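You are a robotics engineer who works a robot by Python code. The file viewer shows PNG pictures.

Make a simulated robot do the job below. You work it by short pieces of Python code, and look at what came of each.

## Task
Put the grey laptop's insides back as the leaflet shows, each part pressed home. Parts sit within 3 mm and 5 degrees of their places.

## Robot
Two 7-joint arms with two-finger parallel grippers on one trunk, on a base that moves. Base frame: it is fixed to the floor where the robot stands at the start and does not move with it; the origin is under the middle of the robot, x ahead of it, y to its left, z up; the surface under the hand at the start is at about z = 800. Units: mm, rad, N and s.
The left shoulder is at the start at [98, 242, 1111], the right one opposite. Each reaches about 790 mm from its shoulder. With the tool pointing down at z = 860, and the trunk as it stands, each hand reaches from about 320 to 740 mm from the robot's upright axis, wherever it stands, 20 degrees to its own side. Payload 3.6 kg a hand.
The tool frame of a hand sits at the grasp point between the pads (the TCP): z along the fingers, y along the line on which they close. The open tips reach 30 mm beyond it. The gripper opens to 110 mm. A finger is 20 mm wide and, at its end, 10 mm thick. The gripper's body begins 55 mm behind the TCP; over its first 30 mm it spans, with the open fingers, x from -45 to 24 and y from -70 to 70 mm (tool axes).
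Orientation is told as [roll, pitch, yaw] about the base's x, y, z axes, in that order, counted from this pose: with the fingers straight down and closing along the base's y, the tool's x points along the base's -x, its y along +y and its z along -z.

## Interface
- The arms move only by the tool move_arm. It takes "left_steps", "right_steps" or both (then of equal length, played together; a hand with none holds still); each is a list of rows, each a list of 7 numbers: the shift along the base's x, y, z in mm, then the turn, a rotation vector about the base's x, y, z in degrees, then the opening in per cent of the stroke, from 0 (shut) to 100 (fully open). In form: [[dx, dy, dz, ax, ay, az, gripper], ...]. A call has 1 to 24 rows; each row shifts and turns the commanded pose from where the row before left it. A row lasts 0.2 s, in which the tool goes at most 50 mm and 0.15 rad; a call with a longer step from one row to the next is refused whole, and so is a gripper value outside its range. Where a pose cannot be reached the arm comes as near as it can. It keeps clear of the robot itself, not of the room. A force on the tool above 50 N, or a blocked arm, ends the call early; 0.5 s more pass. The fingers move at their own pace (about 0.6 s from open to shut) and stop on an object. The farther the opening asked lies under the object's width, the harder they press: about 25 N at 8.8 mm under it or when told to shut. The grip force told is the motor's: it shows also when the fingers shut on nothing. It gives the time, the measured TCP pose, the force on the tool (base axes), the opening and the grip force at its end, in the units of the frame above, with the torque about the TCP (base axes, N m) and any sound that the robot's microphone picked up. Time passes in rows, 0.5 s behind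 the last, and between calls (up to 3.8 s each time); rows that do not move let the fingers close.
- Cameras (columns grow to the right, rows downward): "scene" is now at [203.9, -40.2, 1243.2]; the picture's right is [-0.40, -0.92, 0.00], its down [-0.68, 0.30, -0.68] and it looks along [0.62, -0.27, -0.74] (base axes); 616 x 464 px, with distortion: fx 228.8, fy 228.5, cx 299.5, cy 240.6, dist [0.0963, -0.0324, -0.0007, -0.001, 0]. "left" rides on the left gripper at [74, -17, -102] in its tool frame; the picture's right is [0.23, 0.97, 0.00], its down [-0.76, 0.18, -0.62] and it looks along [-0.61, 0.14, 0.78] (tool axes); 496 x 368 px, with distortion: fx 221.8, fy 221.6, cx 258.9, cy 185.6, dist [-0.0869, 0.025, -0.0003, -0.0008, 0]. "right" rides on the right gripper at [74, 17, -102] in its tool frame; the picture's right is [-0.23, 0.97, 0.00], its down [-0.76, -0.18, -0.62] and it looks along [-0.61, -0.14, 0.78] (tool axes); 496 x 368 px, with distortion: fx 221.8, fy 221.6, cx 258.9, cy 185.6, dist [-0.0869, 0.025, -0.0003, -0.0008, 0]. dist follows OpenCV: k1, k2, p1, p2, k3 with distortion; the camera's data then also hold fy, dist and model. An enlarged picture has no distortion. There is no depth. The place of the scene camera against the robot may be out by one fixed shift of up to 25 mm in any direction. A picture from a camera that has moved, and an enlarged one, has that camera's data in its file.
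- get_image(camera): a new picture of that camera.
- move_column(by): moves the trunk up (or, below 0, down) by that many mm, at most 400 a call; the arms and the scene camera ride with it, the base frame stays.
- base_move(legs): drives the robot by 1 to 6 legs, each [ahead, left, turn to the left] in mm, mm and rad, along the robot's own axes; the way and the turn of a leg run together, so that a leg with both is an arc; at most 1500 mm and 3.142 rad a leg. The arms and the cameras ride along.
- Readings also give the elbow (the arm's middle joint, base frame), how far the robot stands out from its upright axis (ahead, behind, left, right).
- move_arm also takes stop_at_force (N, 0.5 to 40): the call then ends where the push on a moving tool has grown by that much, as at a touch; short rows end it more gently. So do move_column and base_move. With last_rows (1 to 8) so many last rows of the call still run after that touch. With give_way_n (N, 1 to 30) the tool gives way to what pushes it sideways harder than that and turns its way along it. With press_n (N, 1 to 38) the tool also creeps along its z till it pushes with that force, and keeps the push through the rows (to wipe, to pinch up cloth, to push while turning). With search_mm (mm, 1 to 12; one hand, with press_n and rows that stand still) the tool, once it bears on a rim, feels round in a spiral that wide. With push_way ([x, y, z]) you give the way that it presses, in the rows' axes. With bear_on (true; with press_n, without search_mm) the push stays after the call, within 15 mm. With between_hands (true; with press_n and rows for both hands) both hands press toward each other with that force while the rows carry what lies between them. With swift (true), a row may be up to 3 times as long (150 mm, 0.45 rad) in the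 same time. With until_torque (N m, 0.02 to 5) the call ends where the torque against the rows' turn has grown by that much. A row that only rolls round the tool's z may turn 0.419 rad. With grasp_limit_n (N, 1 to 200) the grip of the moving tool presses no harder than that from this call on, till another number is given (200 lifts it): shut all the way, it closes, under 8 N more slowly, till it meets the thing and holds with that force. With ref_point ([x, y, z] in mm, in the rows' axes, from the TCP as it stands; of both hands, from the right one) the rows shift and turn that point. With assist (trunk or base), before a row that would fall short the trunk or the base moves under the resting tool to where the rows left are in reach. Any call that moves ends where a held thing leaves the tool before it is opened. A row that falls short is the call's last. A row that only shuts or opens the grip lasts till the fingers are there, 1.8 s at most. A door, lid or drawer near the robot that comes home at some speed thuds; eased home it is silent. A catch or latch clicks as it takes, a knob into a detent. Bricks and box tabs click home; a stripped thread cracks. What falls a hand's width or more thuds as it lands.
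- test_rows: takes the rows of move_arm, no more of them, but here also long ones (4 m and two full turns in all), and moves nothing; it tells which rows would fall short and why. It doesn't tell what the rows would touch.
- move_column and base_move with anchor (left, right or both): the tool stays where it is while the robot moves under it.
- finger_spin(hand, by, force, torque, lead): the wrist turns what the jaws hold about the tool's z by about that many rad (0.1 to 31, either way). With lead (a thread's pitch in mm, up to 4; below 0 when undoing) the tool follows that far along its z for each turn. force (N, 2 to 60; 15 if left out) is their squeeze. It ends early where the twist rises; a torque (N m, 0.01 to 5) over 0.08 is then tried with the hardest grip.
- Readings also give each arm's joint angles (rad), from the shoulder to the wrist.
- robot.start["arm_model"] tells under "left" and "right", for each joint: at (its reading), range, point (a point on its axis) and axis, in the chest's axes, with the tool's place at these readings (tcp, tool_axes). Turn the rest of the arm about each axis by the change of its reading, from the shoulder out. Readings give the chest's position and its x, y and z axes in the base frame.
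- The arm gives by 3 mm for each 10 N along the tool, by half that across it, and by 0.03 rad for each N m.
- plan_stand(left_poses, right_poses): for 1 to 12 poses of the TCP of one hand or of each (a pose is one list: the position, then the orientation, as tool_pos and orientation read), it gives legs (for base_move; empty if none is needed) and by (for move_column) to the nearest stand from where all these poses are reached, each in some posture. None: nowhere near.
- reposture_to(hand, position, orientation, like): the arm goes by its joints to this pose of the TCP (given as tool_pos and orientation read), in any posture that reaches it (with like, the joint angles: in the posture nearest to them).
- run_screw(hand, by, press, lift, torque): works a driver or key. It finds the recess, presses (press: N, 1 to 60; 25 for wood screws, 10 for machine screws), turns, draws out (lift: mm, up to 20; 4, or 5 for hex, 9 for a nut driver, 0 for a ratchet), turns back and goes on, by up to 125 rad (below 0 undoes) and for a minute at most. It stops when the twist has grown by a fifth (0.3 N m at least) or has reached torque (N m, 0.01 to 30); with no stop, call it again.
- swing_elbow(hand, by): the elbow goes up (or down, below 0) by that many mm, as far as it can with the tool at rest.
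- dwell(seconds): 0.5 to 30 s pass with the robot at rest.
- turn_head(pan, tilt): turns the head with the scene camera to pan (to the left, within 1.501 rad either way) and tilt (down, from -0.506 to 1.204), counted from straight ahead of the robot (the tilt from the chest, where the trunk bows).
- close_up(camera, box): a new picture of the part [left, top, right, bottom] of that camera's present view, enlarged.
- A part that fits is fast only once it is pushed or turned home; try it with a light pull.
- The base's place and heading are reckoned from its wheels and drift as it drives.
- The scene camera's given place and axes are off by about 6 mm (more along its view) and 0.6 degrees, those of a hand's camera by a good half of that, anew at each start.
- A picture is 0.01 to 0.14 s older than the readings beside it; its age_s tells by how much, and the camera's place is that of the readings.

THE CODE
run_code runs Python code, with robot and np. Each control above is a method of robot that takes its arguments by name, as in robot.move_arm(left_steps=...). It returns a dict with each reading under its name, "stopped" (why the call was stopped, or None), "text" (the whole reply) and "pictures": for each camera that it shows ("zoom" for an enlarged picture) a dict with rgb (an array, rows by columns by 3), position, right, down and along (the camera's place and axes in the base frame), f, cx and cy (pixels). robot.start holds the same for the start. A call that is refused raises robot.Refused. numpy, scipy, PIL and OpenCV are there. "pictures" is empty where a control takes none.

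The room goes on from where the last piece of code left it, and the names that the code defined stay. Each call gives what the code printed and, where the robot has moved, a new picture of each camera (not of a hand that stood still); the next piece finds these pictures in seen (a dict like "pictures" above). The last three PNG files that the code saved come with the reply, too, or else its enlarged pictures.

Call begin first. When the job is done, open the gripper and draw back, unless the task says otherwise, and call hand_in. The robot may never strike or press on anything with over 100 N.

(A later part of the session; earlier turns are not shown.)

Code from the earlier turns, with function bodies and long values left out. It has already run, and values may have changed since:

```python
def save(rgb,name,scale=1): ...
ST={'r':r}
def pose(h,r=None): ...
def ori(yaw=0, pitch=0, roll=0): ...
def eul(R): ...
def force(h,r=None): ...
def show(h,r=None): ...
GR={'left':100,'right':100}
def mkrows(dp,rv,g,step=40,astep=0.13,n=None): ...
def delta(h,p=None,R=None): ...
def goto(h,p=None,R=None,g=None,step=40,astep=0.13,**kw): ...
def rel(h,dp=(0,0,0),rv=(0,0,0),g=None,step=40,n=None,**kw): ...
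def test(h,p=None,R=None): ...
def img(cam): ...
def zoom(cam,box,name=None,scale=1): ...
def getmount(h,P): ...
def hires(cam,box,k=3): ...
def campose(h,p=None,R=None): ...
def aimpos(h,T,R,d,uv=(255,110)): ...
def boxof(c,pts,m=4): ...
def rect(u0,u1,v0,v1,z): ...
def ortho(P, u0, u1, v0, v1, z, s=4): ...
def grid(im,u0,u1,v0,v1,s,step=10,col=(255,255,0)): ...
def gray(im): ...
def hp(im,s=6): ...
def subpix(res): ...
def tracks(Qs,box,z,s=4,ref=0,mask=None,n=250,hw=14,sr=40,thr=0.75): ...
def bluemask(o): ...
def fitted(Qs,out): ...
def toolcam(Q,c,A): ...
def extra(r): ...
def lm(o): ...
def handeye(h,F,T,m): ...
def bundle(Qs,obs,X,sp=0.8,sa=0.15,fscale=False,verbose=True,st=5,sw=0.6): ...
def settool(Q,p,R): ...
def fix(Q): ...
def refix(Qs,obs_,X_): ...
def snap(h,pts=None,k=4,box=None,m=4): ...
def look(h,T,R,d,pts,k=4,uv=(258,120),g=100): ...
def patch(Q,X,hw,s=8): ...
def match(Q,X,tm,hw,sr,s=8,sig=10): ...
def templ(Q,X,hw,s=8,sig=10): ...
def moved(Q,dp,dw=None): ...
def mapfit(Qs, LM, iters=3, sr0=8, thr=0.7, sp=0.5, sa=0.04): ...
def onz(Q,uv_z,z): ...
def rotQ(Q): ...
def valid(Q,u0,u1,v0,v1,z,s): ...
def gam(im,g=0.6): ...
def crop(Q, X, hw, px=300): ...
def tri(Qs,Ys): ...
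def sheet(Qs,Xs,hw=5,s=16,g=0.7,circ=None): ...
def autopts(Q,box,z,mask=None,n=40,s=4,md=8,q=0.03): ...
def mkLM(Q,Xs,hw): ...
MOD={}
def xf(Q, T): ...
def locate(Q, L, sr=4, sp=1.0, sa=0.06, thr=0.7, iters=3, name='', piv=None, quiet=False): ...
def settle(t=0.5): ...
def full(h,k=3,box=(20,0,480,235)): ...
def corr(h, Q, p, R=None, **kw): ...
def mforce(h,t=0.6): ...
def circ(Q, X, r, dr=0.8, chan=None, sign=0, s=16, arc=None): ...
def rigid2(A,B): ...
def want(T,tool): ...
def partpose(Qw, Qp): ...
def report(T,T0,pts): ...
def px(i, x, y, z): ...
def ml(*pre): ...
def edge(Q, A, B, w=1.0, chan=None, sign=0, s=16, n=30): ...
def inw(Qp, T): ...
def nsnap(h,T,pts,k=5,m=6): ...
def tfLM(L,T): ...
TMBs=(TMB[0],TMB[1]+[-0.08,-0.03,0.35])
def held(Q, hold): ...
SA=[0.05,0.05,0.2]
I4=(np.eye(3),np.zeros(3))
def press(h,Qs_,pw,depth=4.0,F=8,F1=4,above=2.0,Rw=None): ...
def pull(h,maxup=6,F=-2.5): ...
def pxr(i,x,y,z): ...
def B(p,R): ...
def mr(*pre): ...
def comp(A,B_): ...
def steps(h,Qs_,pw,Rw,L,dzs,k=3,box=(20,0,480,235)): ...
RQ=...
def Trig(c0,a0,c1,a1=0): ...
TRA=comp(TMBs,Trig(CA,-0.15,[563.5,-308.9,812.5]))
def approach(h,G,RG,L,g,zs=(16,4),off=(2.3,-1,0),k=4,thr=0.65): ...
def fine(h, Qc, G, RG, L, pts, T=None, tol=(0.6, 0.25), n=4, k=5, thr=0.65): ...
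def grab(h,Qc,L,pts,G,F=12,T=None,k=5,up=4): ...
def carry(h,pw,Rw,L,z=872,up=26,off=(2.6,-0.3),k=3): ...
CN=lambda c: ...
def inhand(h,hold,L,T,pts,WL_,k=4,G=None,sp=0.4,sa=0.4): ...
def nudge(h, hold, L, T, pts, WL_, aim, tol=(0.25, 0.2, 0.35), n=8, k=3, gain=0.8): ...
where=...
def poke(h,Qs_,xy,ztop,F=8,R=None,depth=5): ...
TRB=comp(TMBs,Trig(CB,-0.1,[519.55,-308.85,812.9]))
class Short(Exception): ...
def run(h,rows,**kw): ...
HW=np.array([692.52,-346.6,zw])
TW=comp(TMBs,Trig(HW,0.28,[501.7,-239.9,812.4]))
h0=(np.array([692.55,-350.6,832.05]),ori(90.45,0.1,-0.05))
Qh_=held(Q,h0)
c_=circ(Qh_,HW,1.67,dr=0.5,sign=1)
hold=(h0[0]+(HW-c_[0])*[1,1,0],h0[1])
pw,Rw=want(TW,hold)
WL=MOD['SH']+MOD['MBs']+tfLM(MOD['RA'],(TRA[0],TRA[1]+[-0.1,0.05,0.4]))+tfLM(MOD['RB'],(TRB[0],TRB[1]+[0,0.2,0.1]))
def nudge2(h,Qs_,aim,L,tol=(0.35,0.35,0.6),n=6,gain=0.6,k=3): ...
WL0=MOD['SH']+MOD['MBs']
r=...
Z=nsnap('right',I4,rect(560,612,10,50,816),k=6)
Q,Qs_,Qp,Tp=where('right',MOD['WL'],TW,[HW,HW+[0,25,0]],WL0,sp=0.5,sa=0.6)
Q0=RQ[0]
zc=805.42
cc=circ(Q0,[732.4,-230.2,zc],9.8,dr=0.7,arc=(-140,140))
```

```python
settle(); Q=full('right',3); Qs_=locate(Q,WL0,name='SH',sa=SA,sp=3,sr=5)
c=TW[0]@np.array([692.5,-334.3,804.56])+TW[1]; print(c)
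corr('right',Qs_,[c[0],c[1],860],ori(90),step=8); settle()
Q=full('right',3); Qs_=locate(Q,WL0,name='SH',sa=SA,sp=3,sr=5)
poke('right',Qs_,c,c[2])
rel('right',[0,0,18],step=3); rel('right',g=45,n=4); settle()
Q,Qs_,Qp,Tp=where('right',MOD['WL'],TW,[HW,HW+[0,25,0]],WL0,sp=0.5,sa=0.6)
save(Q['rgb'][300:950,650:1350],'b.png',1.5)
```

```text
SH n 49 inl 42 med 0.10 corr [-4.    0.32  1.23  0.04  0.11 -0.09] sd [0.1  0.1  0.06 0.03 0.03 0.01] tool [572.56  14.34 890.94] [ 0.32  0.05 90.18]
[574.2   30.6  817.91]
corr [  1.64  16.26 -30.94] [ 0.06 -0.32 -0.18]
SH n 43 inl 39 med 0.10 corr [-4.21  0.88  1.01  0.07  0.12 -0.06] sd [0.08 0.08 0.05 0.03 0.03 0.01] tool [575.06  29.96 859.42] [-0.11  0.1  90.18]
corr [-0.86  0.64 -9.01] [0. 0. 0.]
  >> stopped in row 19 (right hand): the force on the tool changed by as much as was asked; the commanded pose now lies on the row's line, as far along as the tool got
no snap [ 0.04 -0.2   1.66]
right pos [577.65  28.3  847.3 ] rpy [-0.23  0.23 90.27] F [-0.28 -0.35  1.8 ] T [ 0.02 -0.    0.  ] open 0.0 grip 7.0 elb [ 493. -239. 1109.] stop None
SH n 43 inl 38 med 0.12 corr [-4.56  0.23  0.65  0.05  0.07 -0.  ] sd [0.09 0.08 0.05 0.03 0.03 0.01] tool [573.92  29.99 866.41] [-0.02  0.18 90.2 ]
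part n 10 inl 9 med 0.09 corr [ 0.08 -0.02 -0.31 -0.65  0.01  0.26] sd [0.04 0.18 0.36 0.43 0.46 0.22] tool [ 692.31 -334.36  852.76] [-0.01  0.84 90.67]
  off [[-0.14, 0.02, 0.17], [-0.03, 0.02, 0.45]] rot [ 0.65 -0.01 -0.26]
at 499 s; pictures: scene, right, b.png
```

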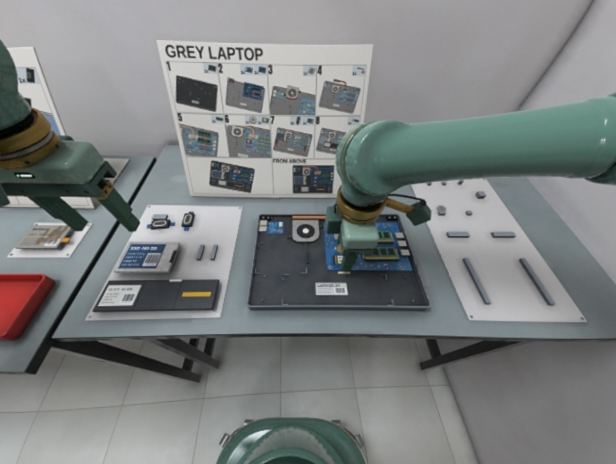

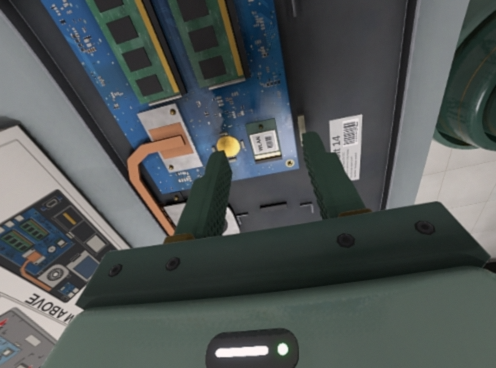

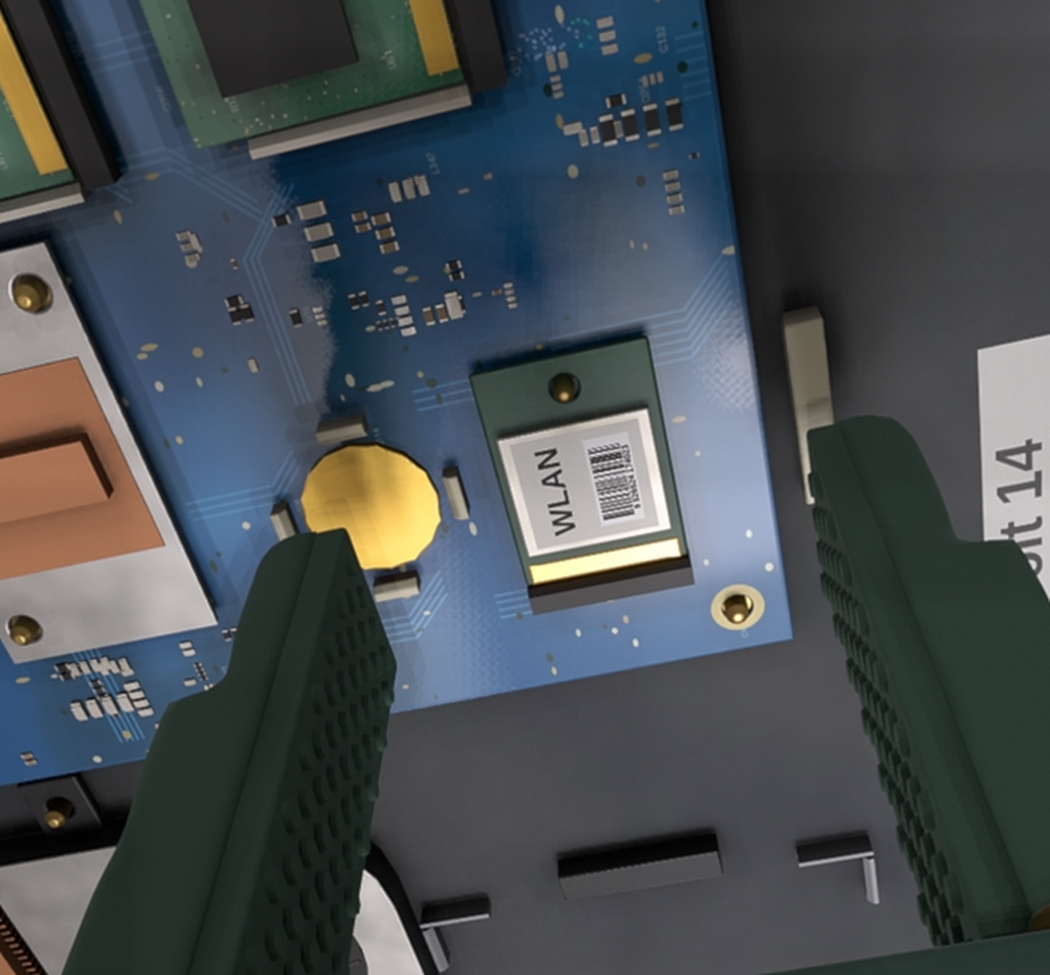

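```python
rel('right',g=24,n=4); settle()
Q=full('right',3); Qs_=locate(Q,WL0,name='SH',sa=SA,sp=3,sr=5)
pg=pw+[0,-0.6,0]
corr('right',Qs_,pg+[0,0,6],Rw,step=3,stop_at_force=3); settle()
Q=full('right',3); Qs_=locate(Q,WL0,name='SH',sa=SA,sp=3,sr=5)
Qs_=nudge2('right',Qs_,pg+[-0.3,0,5],WL0,tol=(0.5,0.4,1))
corr('right',Qs_,pg+[-0.3,0,-0.2],None,step=0.4,stop_at_force=2.5); print(mforce('right'))
Q=full('right',3); Qs_=locate(Q,WL0,name='SH',sa=SA,sp=3,sr=5); print(Qs_['tool'][0]-pw)
Z=nsnap('right',I4,rect(560,612,10,50,816),k=6); save(Z['rgb'],'a.png',1.6)
```

```text
SH n 48 inl 43 med 0.12 corr [-3.98  0.43  1.69  0.02  0.14  0.01] sd [0.08 0.09 0.05 0.03 0.03 0.01] tool [573.66  30.38 865.76] [-0.28  0.16 90.1 ]
corr [  0.47 -16.77 -14.36] [0.06 0.23 0.14]
SH n 49 inl 44 med 0.13 corr [-3.41  0.25  0.3   0.02  0.11  0.05] sd [0.07 0.07 0.05 0.03 0.02 0.01] tool [573.91  13.69 851.35] [-0.24  0.19 90.11]
  to go [-0.08 -0.08 -0.95]
corr [-0.08 -0.08 -6.15] [0. 0. 0.]
[ 0.11 -0.22  0.21]
SH n 49 inl 44 med 0.12 corr [-4.75 -0.14  1.97  0.02  0.1   0.  ] sd [0.07 0.07 0.05 0.03 0.02 0.01] tool [573.74  13.94 846.02] [-0.23  0.19 90.12]
[-0.39 -0.27  0.62]
at 508 s; pictures: scene, right, a.png
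```

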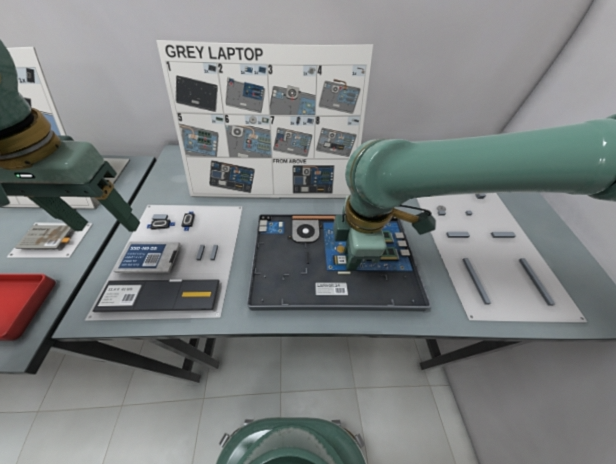

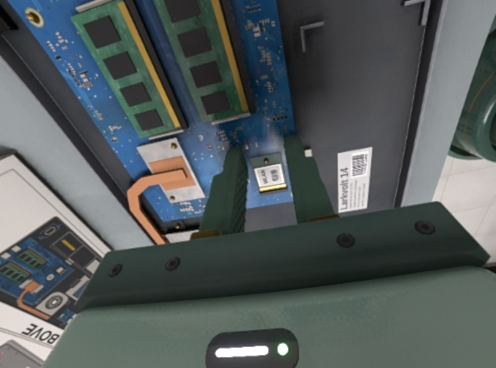

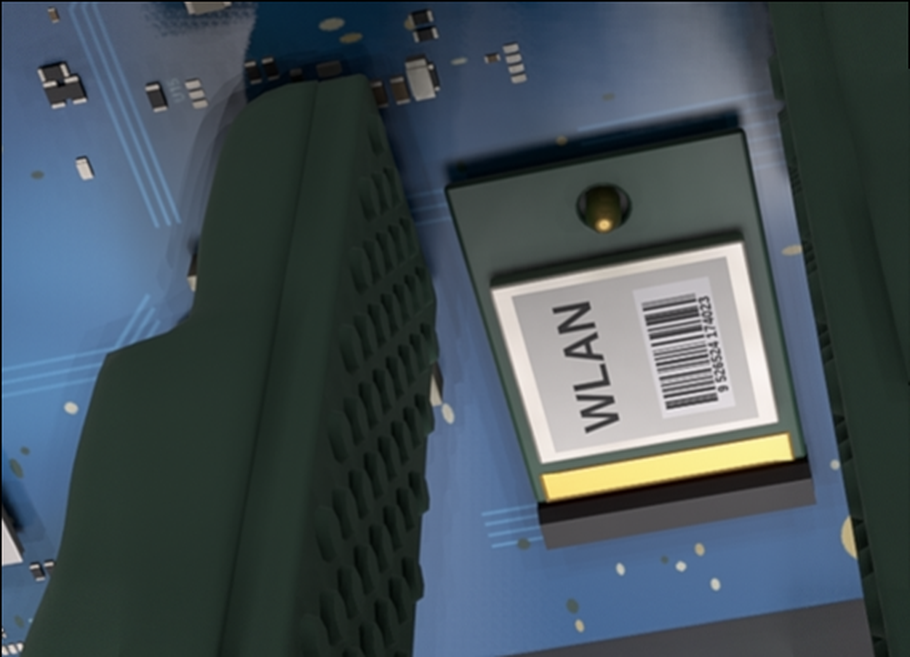

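```python
rel('right',[0.2,0,-1.0],n=4,stop_at_force=2.5); print(mforce('right'))
Q=full('right',3); Qs_=locate(Q,WL0,name='SH',sa=SA,sp=3,sr=5,quiet=True); print(Qs_['tool'][0]-pw)
rel('right',g=0,n=10,grasp_limit_n=6); print(mforce('right'),ST['r']['right_opening'],ST['r']['right_grasp_force'])
def cardpos():
    Q=full('right',3); Qs_=locate(Q,WL0,sa=SA,sp=3,sr=5,quiet=True)
    Z=nsnap('right',I4,rect(560,590,10,50,816),k=6); Z=settool(Z,*Qs_['tool'])
    c_=circ(Z,[574.1,18.3,816.35],1.9,dr=0.6,sign=1,arc=(200,340))
    Qp=locate(xf(Z,TW),MOD['WL'][:8],sp=1,sa=0.3,quiet=True,piv=HW); Tp=partpose(Z,Qp)
    print('tool',Qs_['tool'][0]-pw,'card',Tp[0]@(HW+[0,12,1.5])+Tp[1]-(TW[0]@(HW+[0,12,1.5])+TW[1])); return Z
Z=cardpos(); ims=[Z['rgb']]
for i in range(4):
    rel('right',[0,0,0.6],n=2); f=mforce('right'); print(f,ST['r']['right_opening']); Z=cardpos(); ims.append(Z['rgb'])
    if f[2]<-1.0: break
save(np.hstack([i[:350,:480] for i in (ims[0],ims[-1])]),'a.png',1.5)
```

```text
>> heard: snap
[-0.46 -0.87  1.01]
[-0.49  0.09 -0.06]
[ 1.81 -0.01  2.49] 22.1 4.2
tool [-0.23  0.15 -0.93] card [-0.04  0.01  0.23]
[ 1.15 -0.08  0.07] 22.1
tool [-0.67  0.26 -0.6 ] card [-0.53  0.16  0.43]
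[ 0.49 -0.12 -0.11] 22.1
tool [-0.62  0.23 -0.46] card [-0.5   0.19  0.56]
[0.3  0.12 0.36] 22.1
tool [-0.62  0.22 -0.48] card [-0.5   0.18  0.55]
[ 0.9  -0.01 -0.13] 22.1
tool [-0.77  0.3   0.95] card [-0.55  0.61  1.41]
at 517 s; pictures: scene, right, a.png
```

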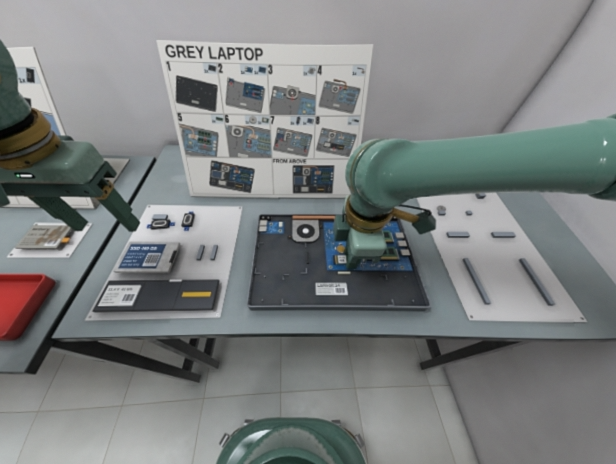

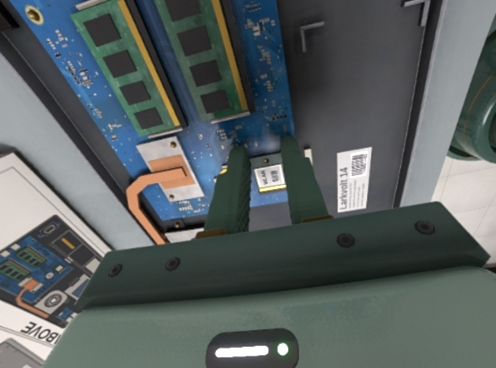

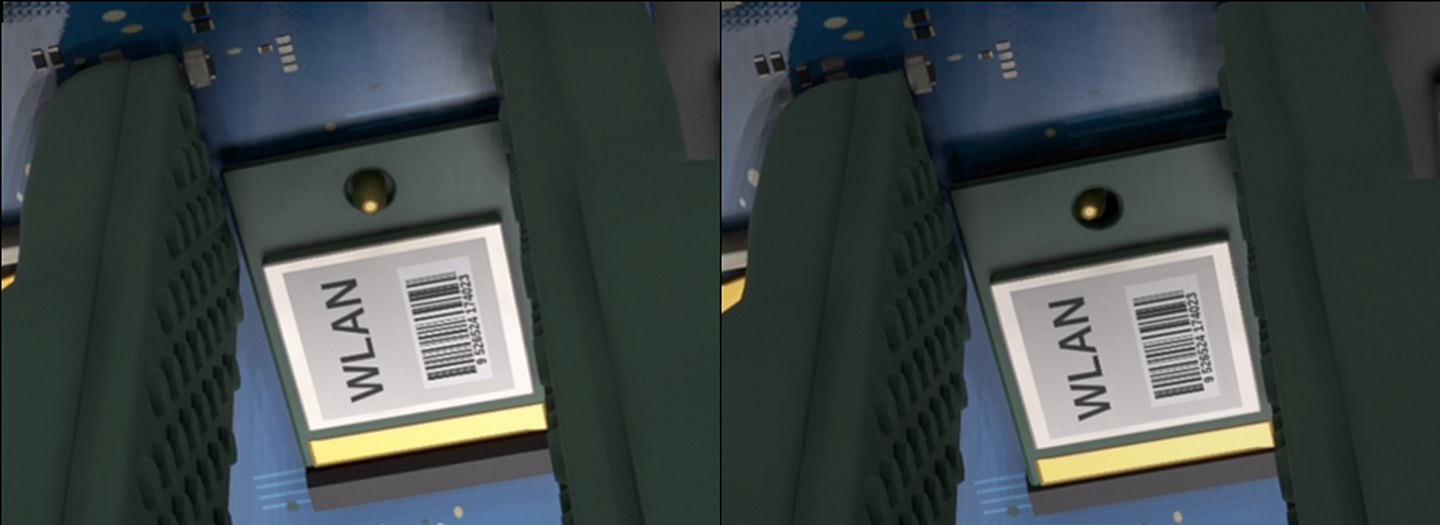

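```python
LOG=[]
def extra(r):
    known=('time_s','left_','right_','trunk travel','robot x','stands out','chest ','head pan','left joints allow','right joints allow')
    L=[l.split('; the commanded pose')[0] for l in r['text'].split('\n') if not l.startswith(known)]
    if L: print('  >>',r.get('time_s'),' | '.join(L)); LOG.append((r.get('time_s'),L))
def settle(t=0.5):
    ST['r']=robot.dwell(seconds=t); extra(ST['r']); return ST['r']
settle(); 
rel('right',[0.3,-0.3,0],n=2); Z=cardpos()
r=rel('right',[0,0,-4.5],n=18,stop_at_force=6); print(mforce('right')); show('right'); Z=cardpos()
settle(2); print(mforce('right'))
save(Z['rgb'],'a.png',1.5)
```

```text
tool [-0.53 -0.4   1.19] card [-0.31  0.1   1.43]
[ 0.9  -0.69  3.69]
right pos [578.49  12.9  844.4 ] rpy [-0.34  0.17 90.32] F [ 0.91 -0.58  3.9 ] T [-0.02  0.02  0.01] open 22.1 grip 4.1 elb [ 488. -252. 1107.] stop None
tool [-0.28 -0.08 -0.98] card [-0.13 -0.19  0.11]
[ 0.88 -0.44  3.52]
at 525 s; pictures: scene, a.png
```

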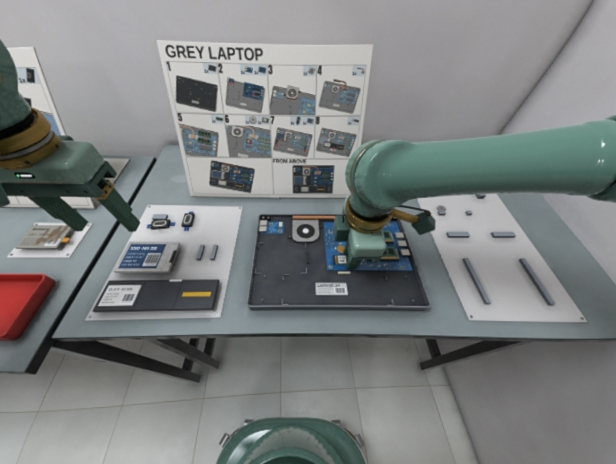

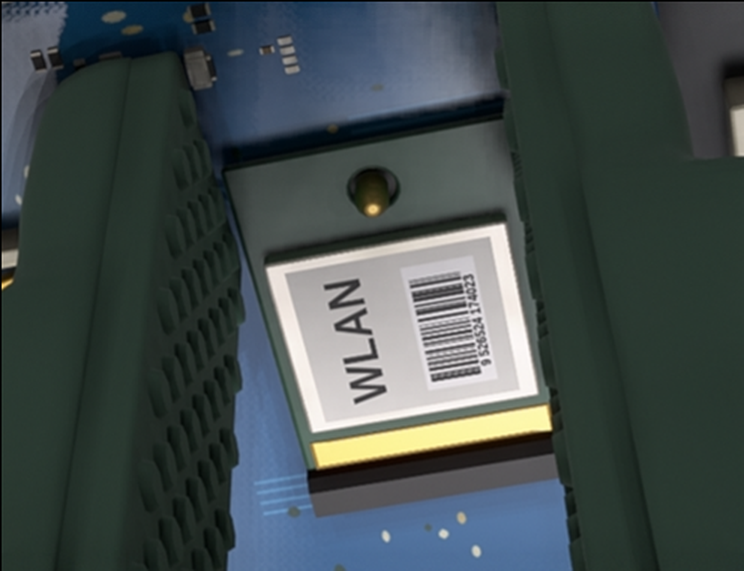

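```python
rel('right',g=23.2,n=4); settle(); rel('right',[0,0,16],step=3); settle()
def poke2(h,xy,ztop,L,F=8,R=None,hover=7,hold_s=1.0,tol=0.5):
    Q=full(h,3); Qs_=locate(Q,L,sa=SA,sp=3,sr=6,quiet=True)
    if GR[h]!=0: rel(h,g=0,n=6,grasp_limit_n=8)
    corr(h,Qs_,[xy[0],xy[1],ztop+30+hover],R,step=6,stop_at_force=3); settle()
    Q=full(h,3); Qs_=locate(Q,L,sa=SA,sp=3,sr=6,quiet=True)
    corr(h,Qs_,[xy[0],xy[1],ztop+30+2],None,step=1.5,stop_at_force=3); settle()
    Q=full(h,3); Qs_=locate(Q,L,sa=SA,sp=3,sr=6,quiet=True)
    if np.abs(Qs_['tool'][0][:2]-np.array(xy[:2])).max()>tol: Qs_=nudge2(h,Qs_,[xy[0],xy[1],ztop+32],L,tol=(tol,tol,1),n=3)
    n0=len(LOG)
    r=rel(h,[0,0,-2-F*0.35-2],n=22,stop_at_force=F); f=mforce(h,hold_s)
    Q=full(h,3); Qs_=locate(Q,L,sa=SA,sp=3,sr=6,quiet=True)
    s_=any('snap' in ' '.join(l) for _,l in LOG[n0:])
    print('SNAP' if s_ else 'no snap','F',f,'tip at',Qs_['tool'][0]-[0,0,30]); return s_
poke2('right',[574.1,31.8],817.9,WL0,F=9,R=ori(90))
rel('right',[0,0,10],step=3); settle()
```

```text
corr [-0.11 17.39 -4.7 ] [ 0.3   0.15 -0.35]
corr [ 0.59  0.67 -4.39] [0. 0. 0.]
  to go [-0.95  0.35  0.16]
  to go [ 0.42 -0.49 -0.12]
  >> 540.4 heard: snap | stopped in row 20 (right hand): the force on the tool changed by as much as was asked
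SNAP F [ 0.73 -0.31  1.6 ] tip at [574.26  32.14 818.2 ]
at 543 s; pictures: scene, right, 2742_zoom.png, 2743_zoom.png, 2744_zoom.png
```

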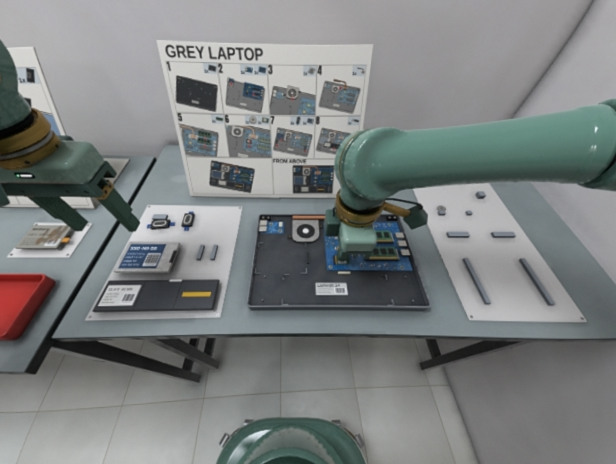

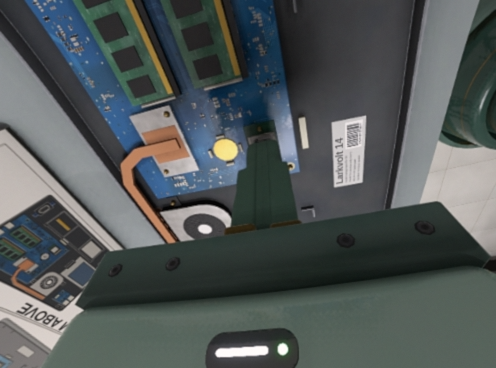

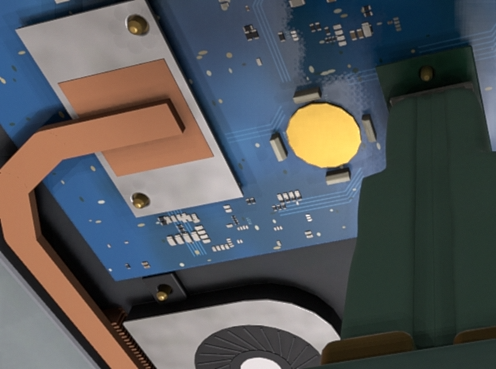

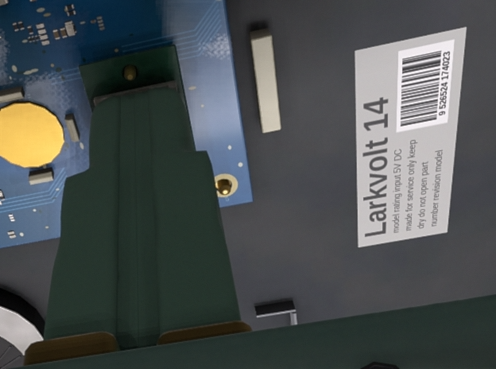

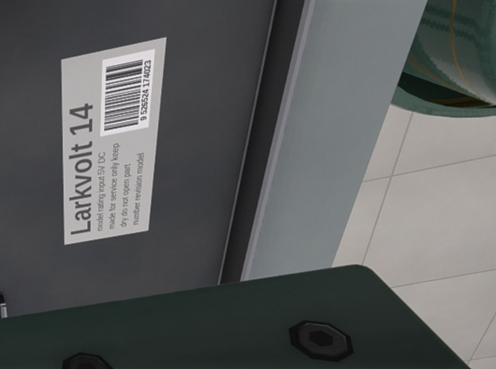

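```python
def visit(h,xy,ztop,L,R,F=9,zt=868,off=(3,-1)):
    p=pose(h)[0]
    if p[2]<zt-3: rel(h,[0,0,zt-p[2]],step=8)
    goto(h,[xy[0]+off[0],xy[1]+off[1],zt],R,step=20); settle()
    s_=poke2(h,xy,ztop,L,F=F,R=R,tol=1.0); rel(h,[0,0,8],step=3); return s_
for nm,xy,zt_ in (('MB',(664,-45),814.4),('HP',(644,13.5),820.6),('RA',(637.5,-50.5),818),('RB',(593.5,-50.5),818),('FAN',(648,103.7),819.2)):
    print('==',nm); visit('right',xy,zt_,WL0+MOD['FANs'],ori(45 if nm=='FAN' else 90))
rel('right',[0,0,25]); settle()
save(img('scene')['rgb'],'a.png')
```

```text
== MB
corr [  2.32  -0.38 -17.11] [-0.23 -0.16  0.11]
corr [-0.13 -0.45 -4.12] [0. 0. 0.]
no snap F [-1.79 -1.01  8.15] tip at [664.07 -45.19 814.06]
== HP
corr [  1.86  -0.2  -11.6 ] [ 0.16  0.21 -0.19]
corr [-0.12 -0.47 -4.48] [0. 0. 0.]
no snap F [-1.93 -1.33  8.07] tip at [644.03  12.85 820.56]
== RA
corr [  1.41   0.94 -13.74] [-0.21 -0.43  0.05]
corr [-0.07 -0.39 -5.44] [0. 0. 0.]
  >> 577.9 stopped in row 22 (right hand): the force on the tool changed by as much as was asked
no snap F [-0.78 -0.51  1.7 ] tip at [637.26 -50.48 817.84]
== RB
corr [  1.52  -0.46 -11.98] [0.38 0.18 0.07]
corr [ 0.04  0.   -5.16] [0. 0. 0.]
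  >> 590.2 stopped in row 22 (right hand): the force on the tool changed by as much as was asked
no snap F [ 1.16 -0.01  1.66] tip at [593.53 -50.26 817.97]
== FAN
corr [  0.63   0.25 -11.3 ] [ 0.14 -0.02  0.1 ]
corr [-0.03 -0.36 -5.25] [0. 0. 0.]
no snap F [ 1.02 -1.33  7.79] tip at [647.63 103.76 818.69]
at 606 s; pictures: scene, right, a.png
```

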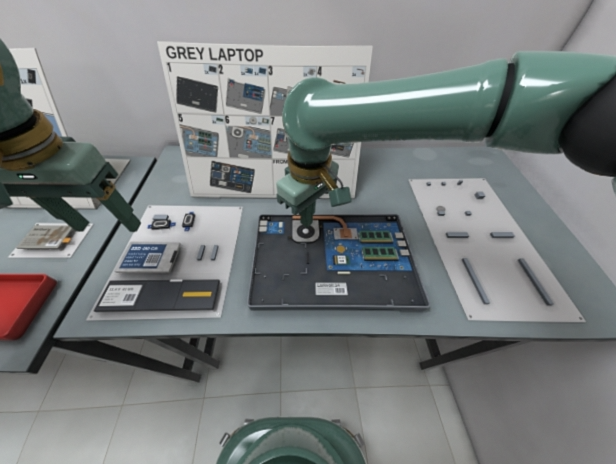

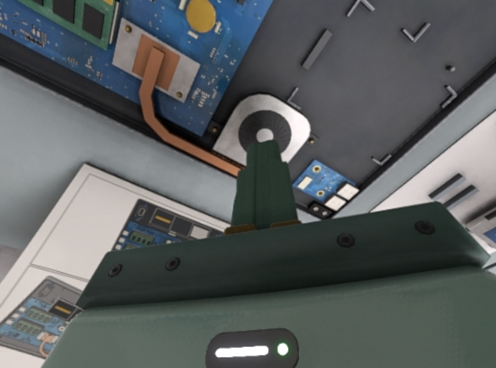

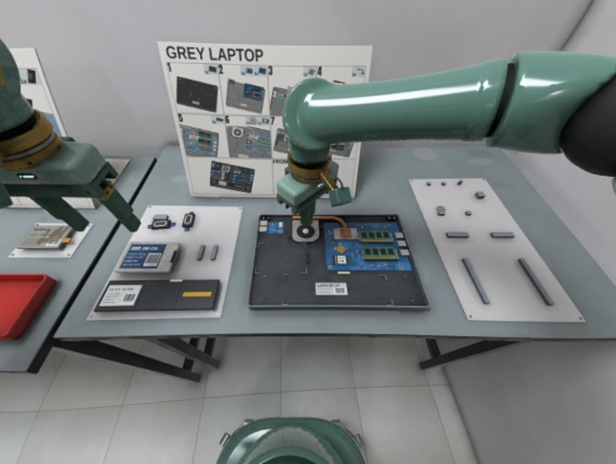

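```python
CC=np.array([732.45,-229.88,805.42])
MOD['CO']=mkLM(RQ[0],[CC],5)+mkLM(RQ[0],[CC+[2.8,-0.15,0],CC+[-2.8,0.15,0],CC+[0.15,2.8,0],CC+[-0.15,-2.8,0]],1.5)
# the bare risers serve as landmarks for the approach
COL=MOD['CO']+mr('scrBL','scrBR')
TC=comp(TMBs,Trig(CC,-2.9,[529.65,-229.3,814.5]))
GC=np.array([734.6,-229.88,833.9]); RC=ori(0)
goto('right',[640,-100,900],ori(20),g=26)
goto('right',GC+[3,-1,50],RC); goto('right',GC+[3,-1,16],RC,step=10); settle(); show('right')
Q=full('right',4); Qc=locate(Q,COL,name='coin',sr=6,sp=3,sa=SA)
save(Q['rgb'],'a.png',0.7)
```

```text
right pos [ 738.37 -230.26  848.9 ] rpy [-0.23  0.06 -0.03] F [ 0.58 -1.06  0.1 ] T [-0.01 -0.    0.02] open 29.0 grip 0.0 elb [ 464. -288. 1114.] stop None
coin n 5 inl 5 med 0.01 corr [-0.73  0.93  0.33  0.    0.    0.01] sd [0.69 0.3  1.42 0.05 0.05 0.19] tool [ 737.39 -229.16  849.22] [-0.31  0.05  0.02]
at 611 s; pictures: scene, right, a.png
```

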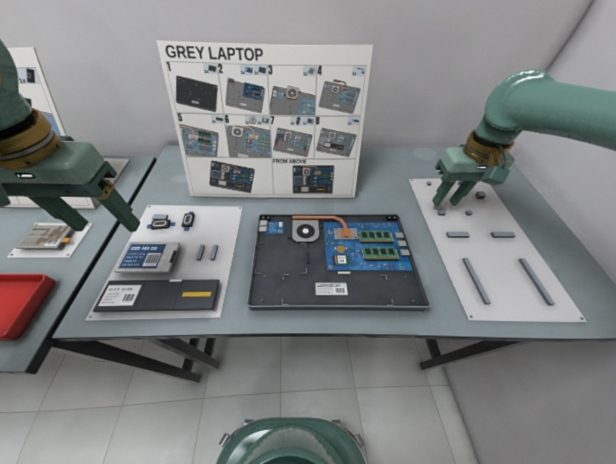

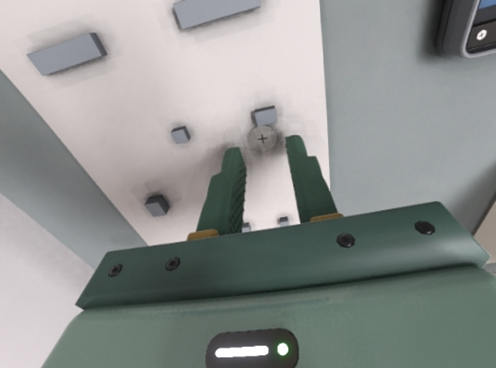

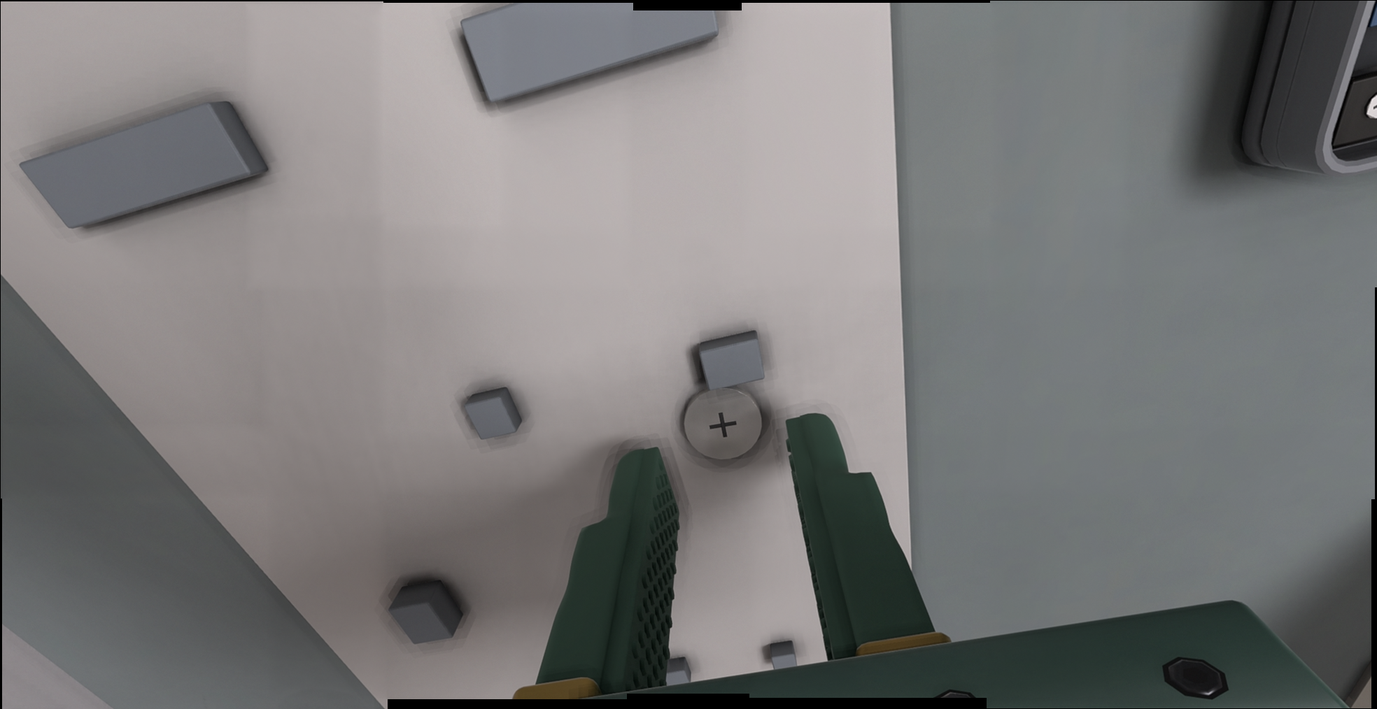

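```python
corr('right',Qc,GC+[0,0,6],RC,step=3,stop_at_force=3); settle()
Q=full('right',3); Qc=locate(Q,COL,name='coin',sr=6,sp=1.5,sa=SA)
corr('right',Qc,GC+[0,0,-5],RC,step=0.45,stop_at_force=2.5); print(mforce('right')); show('right')
Q=full('right',4)
def atz(Q,L,z):
    # locate with the tool's height known
    p,R=Q['tool']; Q=settool(dict(Q),np.array([p[0],p[1],z]),R)
    X_,tm,hw=L[0]
    for i in range(2):
        Y,mx=match(Q,X_,tm,hw,5 if i==0 else 1.5); Q=settool(dict(Q),Q['tool'][0]+(X_-Y),R)
    print('atz',Q['tool'][0],round(mx,2)); return Q
Qt=atz(Q,MOD['CO'],832.15)
save(grid(ortho(Qt,640,800,-370,-200,809.2,5),640,800,-370,-200,5,10),'a.png')
```

```text
corr [-2.79 -0.72 -9.32] [ 0.31 -0.05 -0.03]
coin n 5 inl 5 med 0.02 corr [ 0.14  1.11  0.75  0.   -0.    0.03] sd [0.56 0.28 1.04 0.05 0.05 0.19] tool [ 734.83 -230.7   840.2 ] [0.18 0.09 0.07]
corr [ -0.23   0.82 -11.3 ] [-0.18 -0.09 -0.07]
  >> 618.3 stopped in row 24 (right hand): the force on the tool changed by as much as was asked
[-0.46 -0.01  0.8 ]
right pos [ 735.61 -232.15  832.  ] rpy [0.06 0.06 0.02] F [-0.71  1.11  1.  ] T [ 0.02  0.03 -0.03] open 29.0 grip 0.3 elb [ 463. -290. 1104.] stop None
atz [ 734.94 -230.74  832.15] 1.0
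at 619 s; pictures: scene, right, a.png
```

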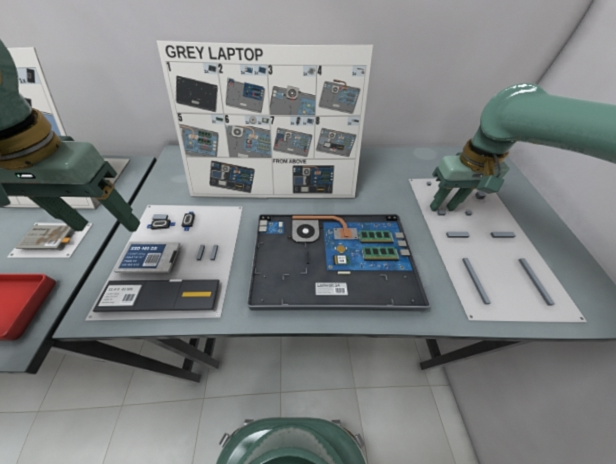

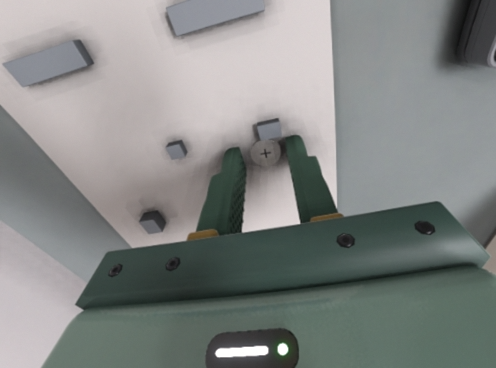

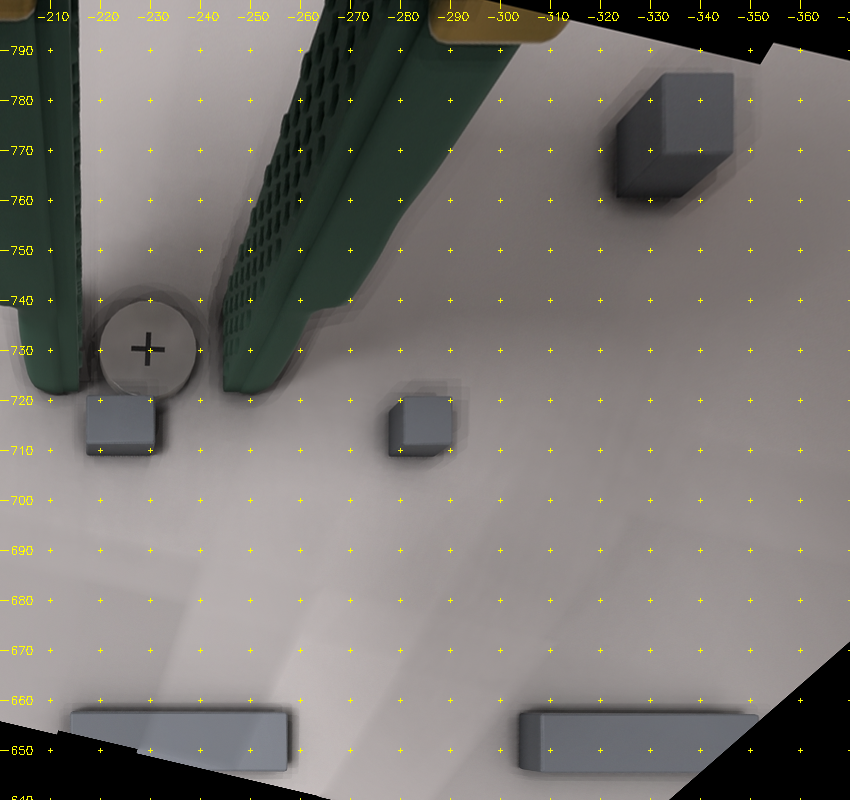

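```python
LOC=mkLM(Qt,[[721,-290,809.2],[711.3,-290,809.2],[721,-280.5,809.2],[657.6,-257.3,809.2],[646.3,-257.3,809.2],[657.4,-308,809.2],[646,-308,809.2],[711.3,-217.3,809.2],[711.3,-231,809.2]],2.5)+mkLM(Qt,[onz(Qt,(785.3,-346.3,809.2),813.4),onz(Qt,(785.3,-332.7,809.2),813.4)],2.5)
Qs_=Qt
rel('right',[0,0.6,1.6],n=3); settle(); Q=full('right',4); Qs_=locate(Q,LOC,name='loc',sa=SA,sp=3)
Qs_=nudge2('right',Qs_,[734.8,-229.9,833.75],LOC,tol=(0.8,0.6,0.3),k=4)
PC=rect(718,746,-244,-216,805.4)
rel('right',g=0,n=10,grasp_limit_n=7); print(mforce('right')); show('right')
Q=full('right',4); Qs_=locate(Q,LOC,name='loc',sa=SA,sp=3)
Z=nsnap('right',I4,PC,k=6); Qz=atz(settool(Z,*Qs_['tool']),MOD['CO'],Qs_['tool'][0][2]); hold=Qz['tool']
rel('right',[0.3,0,8],n=8); print(mforce('right')); show('right')
Z2=nsnap('right',I4,PC+[0,0,8],k=6); Qz2=atz(held(Z2,hold),MOD['CO'],hold[0][2])
print(circ(Qz2,CC,9.85,dr=0.6))
save(np.hstack([patch(Qz,CC,16,14),patch(Qz2,CC,16,14)]),'a.png')
Zs=zoom('scene',[415,165,480,215],'b.png',1.4)
```

```text
loc n 10 inl 10 med 0.02 corr [-0.22  1.07  0.26 -0.03 -0.01  0.03] sd [0.1  0.1  0.08 0.04 0.04 0.02] tool [ 735.04 -229.82  833.82] [0.18 0.08 0.04]
  to go [-0.24 -0.08 -0.07]
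[ 0.21 -0.05  0.21]
right pos [ 734.89 -231.05  832.4 ] rpy [ 0.17 -0.17 -0.09] F [0.59 0.15 0.2 ] T [-0.01 -0.01  0.03] open 19.4 grip 7.8 elb [ 462. -291. 1106.] stop None
loc n 11 inl 11 med 0.02 corr [-0.05  1.42  0.69 -0.02 -0.03  0.03] sd [0.09 0.09 0.08 0.04 0.03 0.02] tool [ 734.57 -229.97  833.31] [ 0.16 -0.16 -0.03]
atz [ 735.74 -229.9   833.31] 0.53
[-0.25  0.09 -0.02]
right pos [ 735.06 -232.4   841.1 ] rpy [ 0.17 -0.17 -0.09] F [0.23 0.21 0.1 ] T [0.01 0.01 0.  ] open 19.4 grip 7.7 elb [ 463. -289. 1109.] stop None
atz [ 735.73 -229.88  833.31] 0.54
(array([ 732.37, -229.85,  805.42]), np.float64(9.913309326109438), np.float64(0.03830748209579404))
at 626 s; pictures: scene, right, a.png, b.png
```

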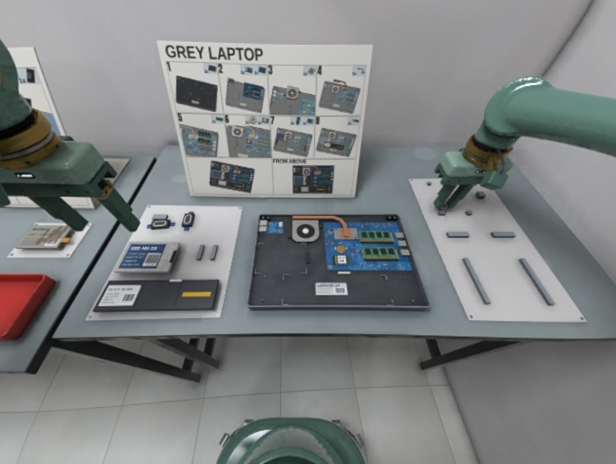

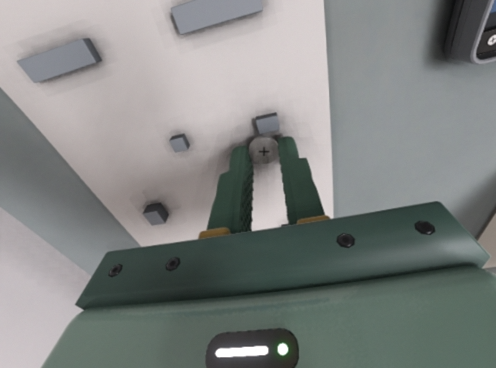

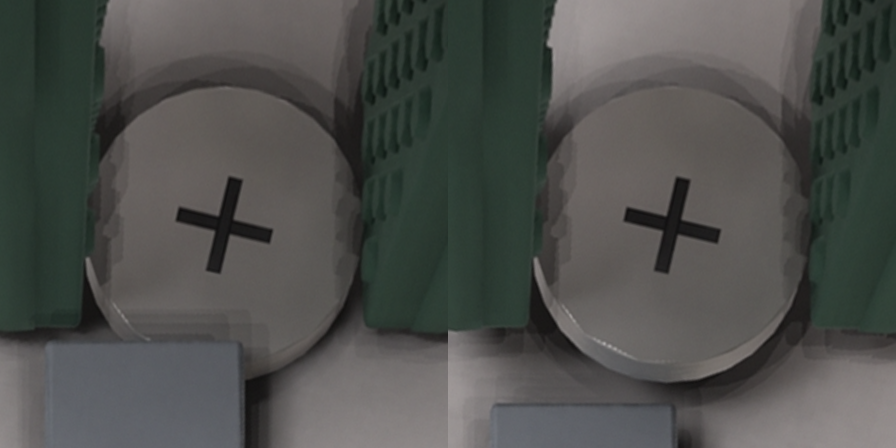

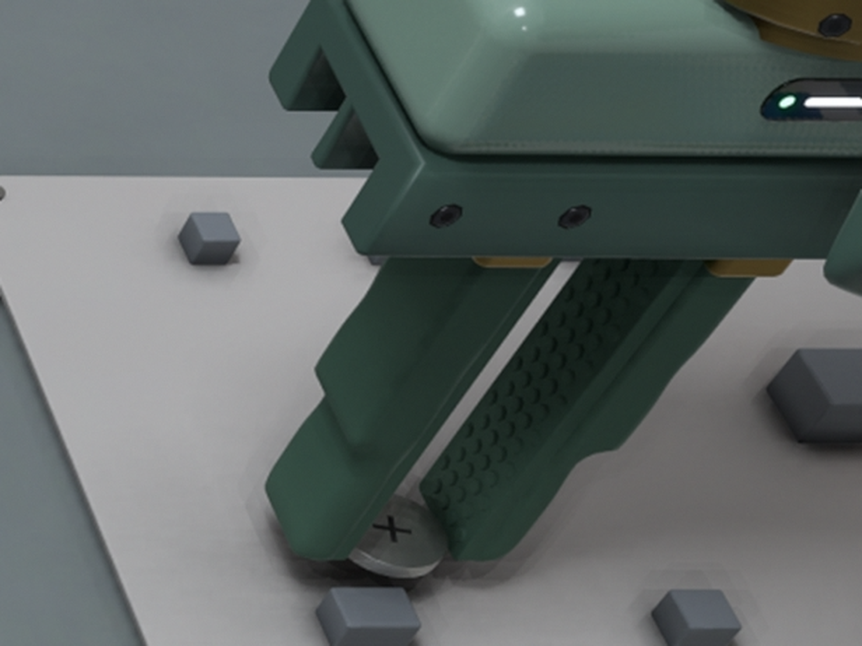

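```python
CC2=np.array([732.4,-229.87,805.42])
MOD['CO2']=mkLM(Qz2,[CC2],5)
hold=Qz2['tool']
TC=comp(TMBs,Trig(CC2,-13.6,[529.65,-229.3,814.4]))
pw,Rw=want(TC,hold); print(pw,eul(Rw))
Q,Qs_=carry('right',pw,Rw,WL0,z=872,up=30,off=(3,-1))
assert np.linalg.norm(Qs_['tool'][0][:2]-pw[:2])<6
Q,Qs_=steps('right',Qs_,pw,Rw,WL0,[10,4.5],k=3)
Qs_=nudge2('right',Qs_,pw+[0,0,4.0],WL0,tol=(0.3,0.3,0.6))
Z=nsnap('right',I4,rect(585,620,12,46,818),k=6); Qz3=atz(held(Z,hold),MOD['CO2'],hold[0][2])
save(Z['rgb'],'a.png',2)
```

```text
[605.35  29.71 846.24] [ 0.16 -0.16 13.64]
right pos [606.93  29.42 869.1 ] rpy [ 0.06 -0.17 13.32] F [-0.3   0.19  0.  ] T [-0.02 -0.01 -0.04] open 19.4 grip 7.6 elb [ 498. -221. 1156.] stop None
SH n 56 inl 51 med 0.12 corr [-3.23  1.23  1.55 -0.09  0.03 -0.01] sd [0.06 0.05 0.04 0.01 0.02 0.01] tool [603.98  30.21 870.55] [-0.01 -0.08 13.36]
corr [  1.37  -0.5  -14.31] [ 0.18 -0.04  0.28]
SH n 53 inl 49 med 0.12 corr [-3.76  1.33  0.35 -0.04 -0.06 -0.04] sd [0.06 0.06 0.04 0.02 0.02 0.01] tool [604.47  29.75 855.99] [-0.01  0.05 13.87]
   err [-0.88  0.04  9.74]
corr [ 0.88 -0.04 -5.24] [ 0.21 -0.16 -0.23]
SH n 50 inl 44 med 0.13 corr [-4.66  1.6   1.36 -0.11 -0.11 -0.03] sd [0.06 0.06 0.05 0.02 0.02 0.01] tool [605.91  29.93 851.18] [ 0.19 -0.3  13.59]
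   err [0.56 0.22 4.94]
  to go [-0.56 -0.22 -0.94]
  to go [-0.03 -0.27 -0.36]
atz [ 735.66 -229.88  833.31] 1.0
at 636 s; pictures: scene, right, a.png
```

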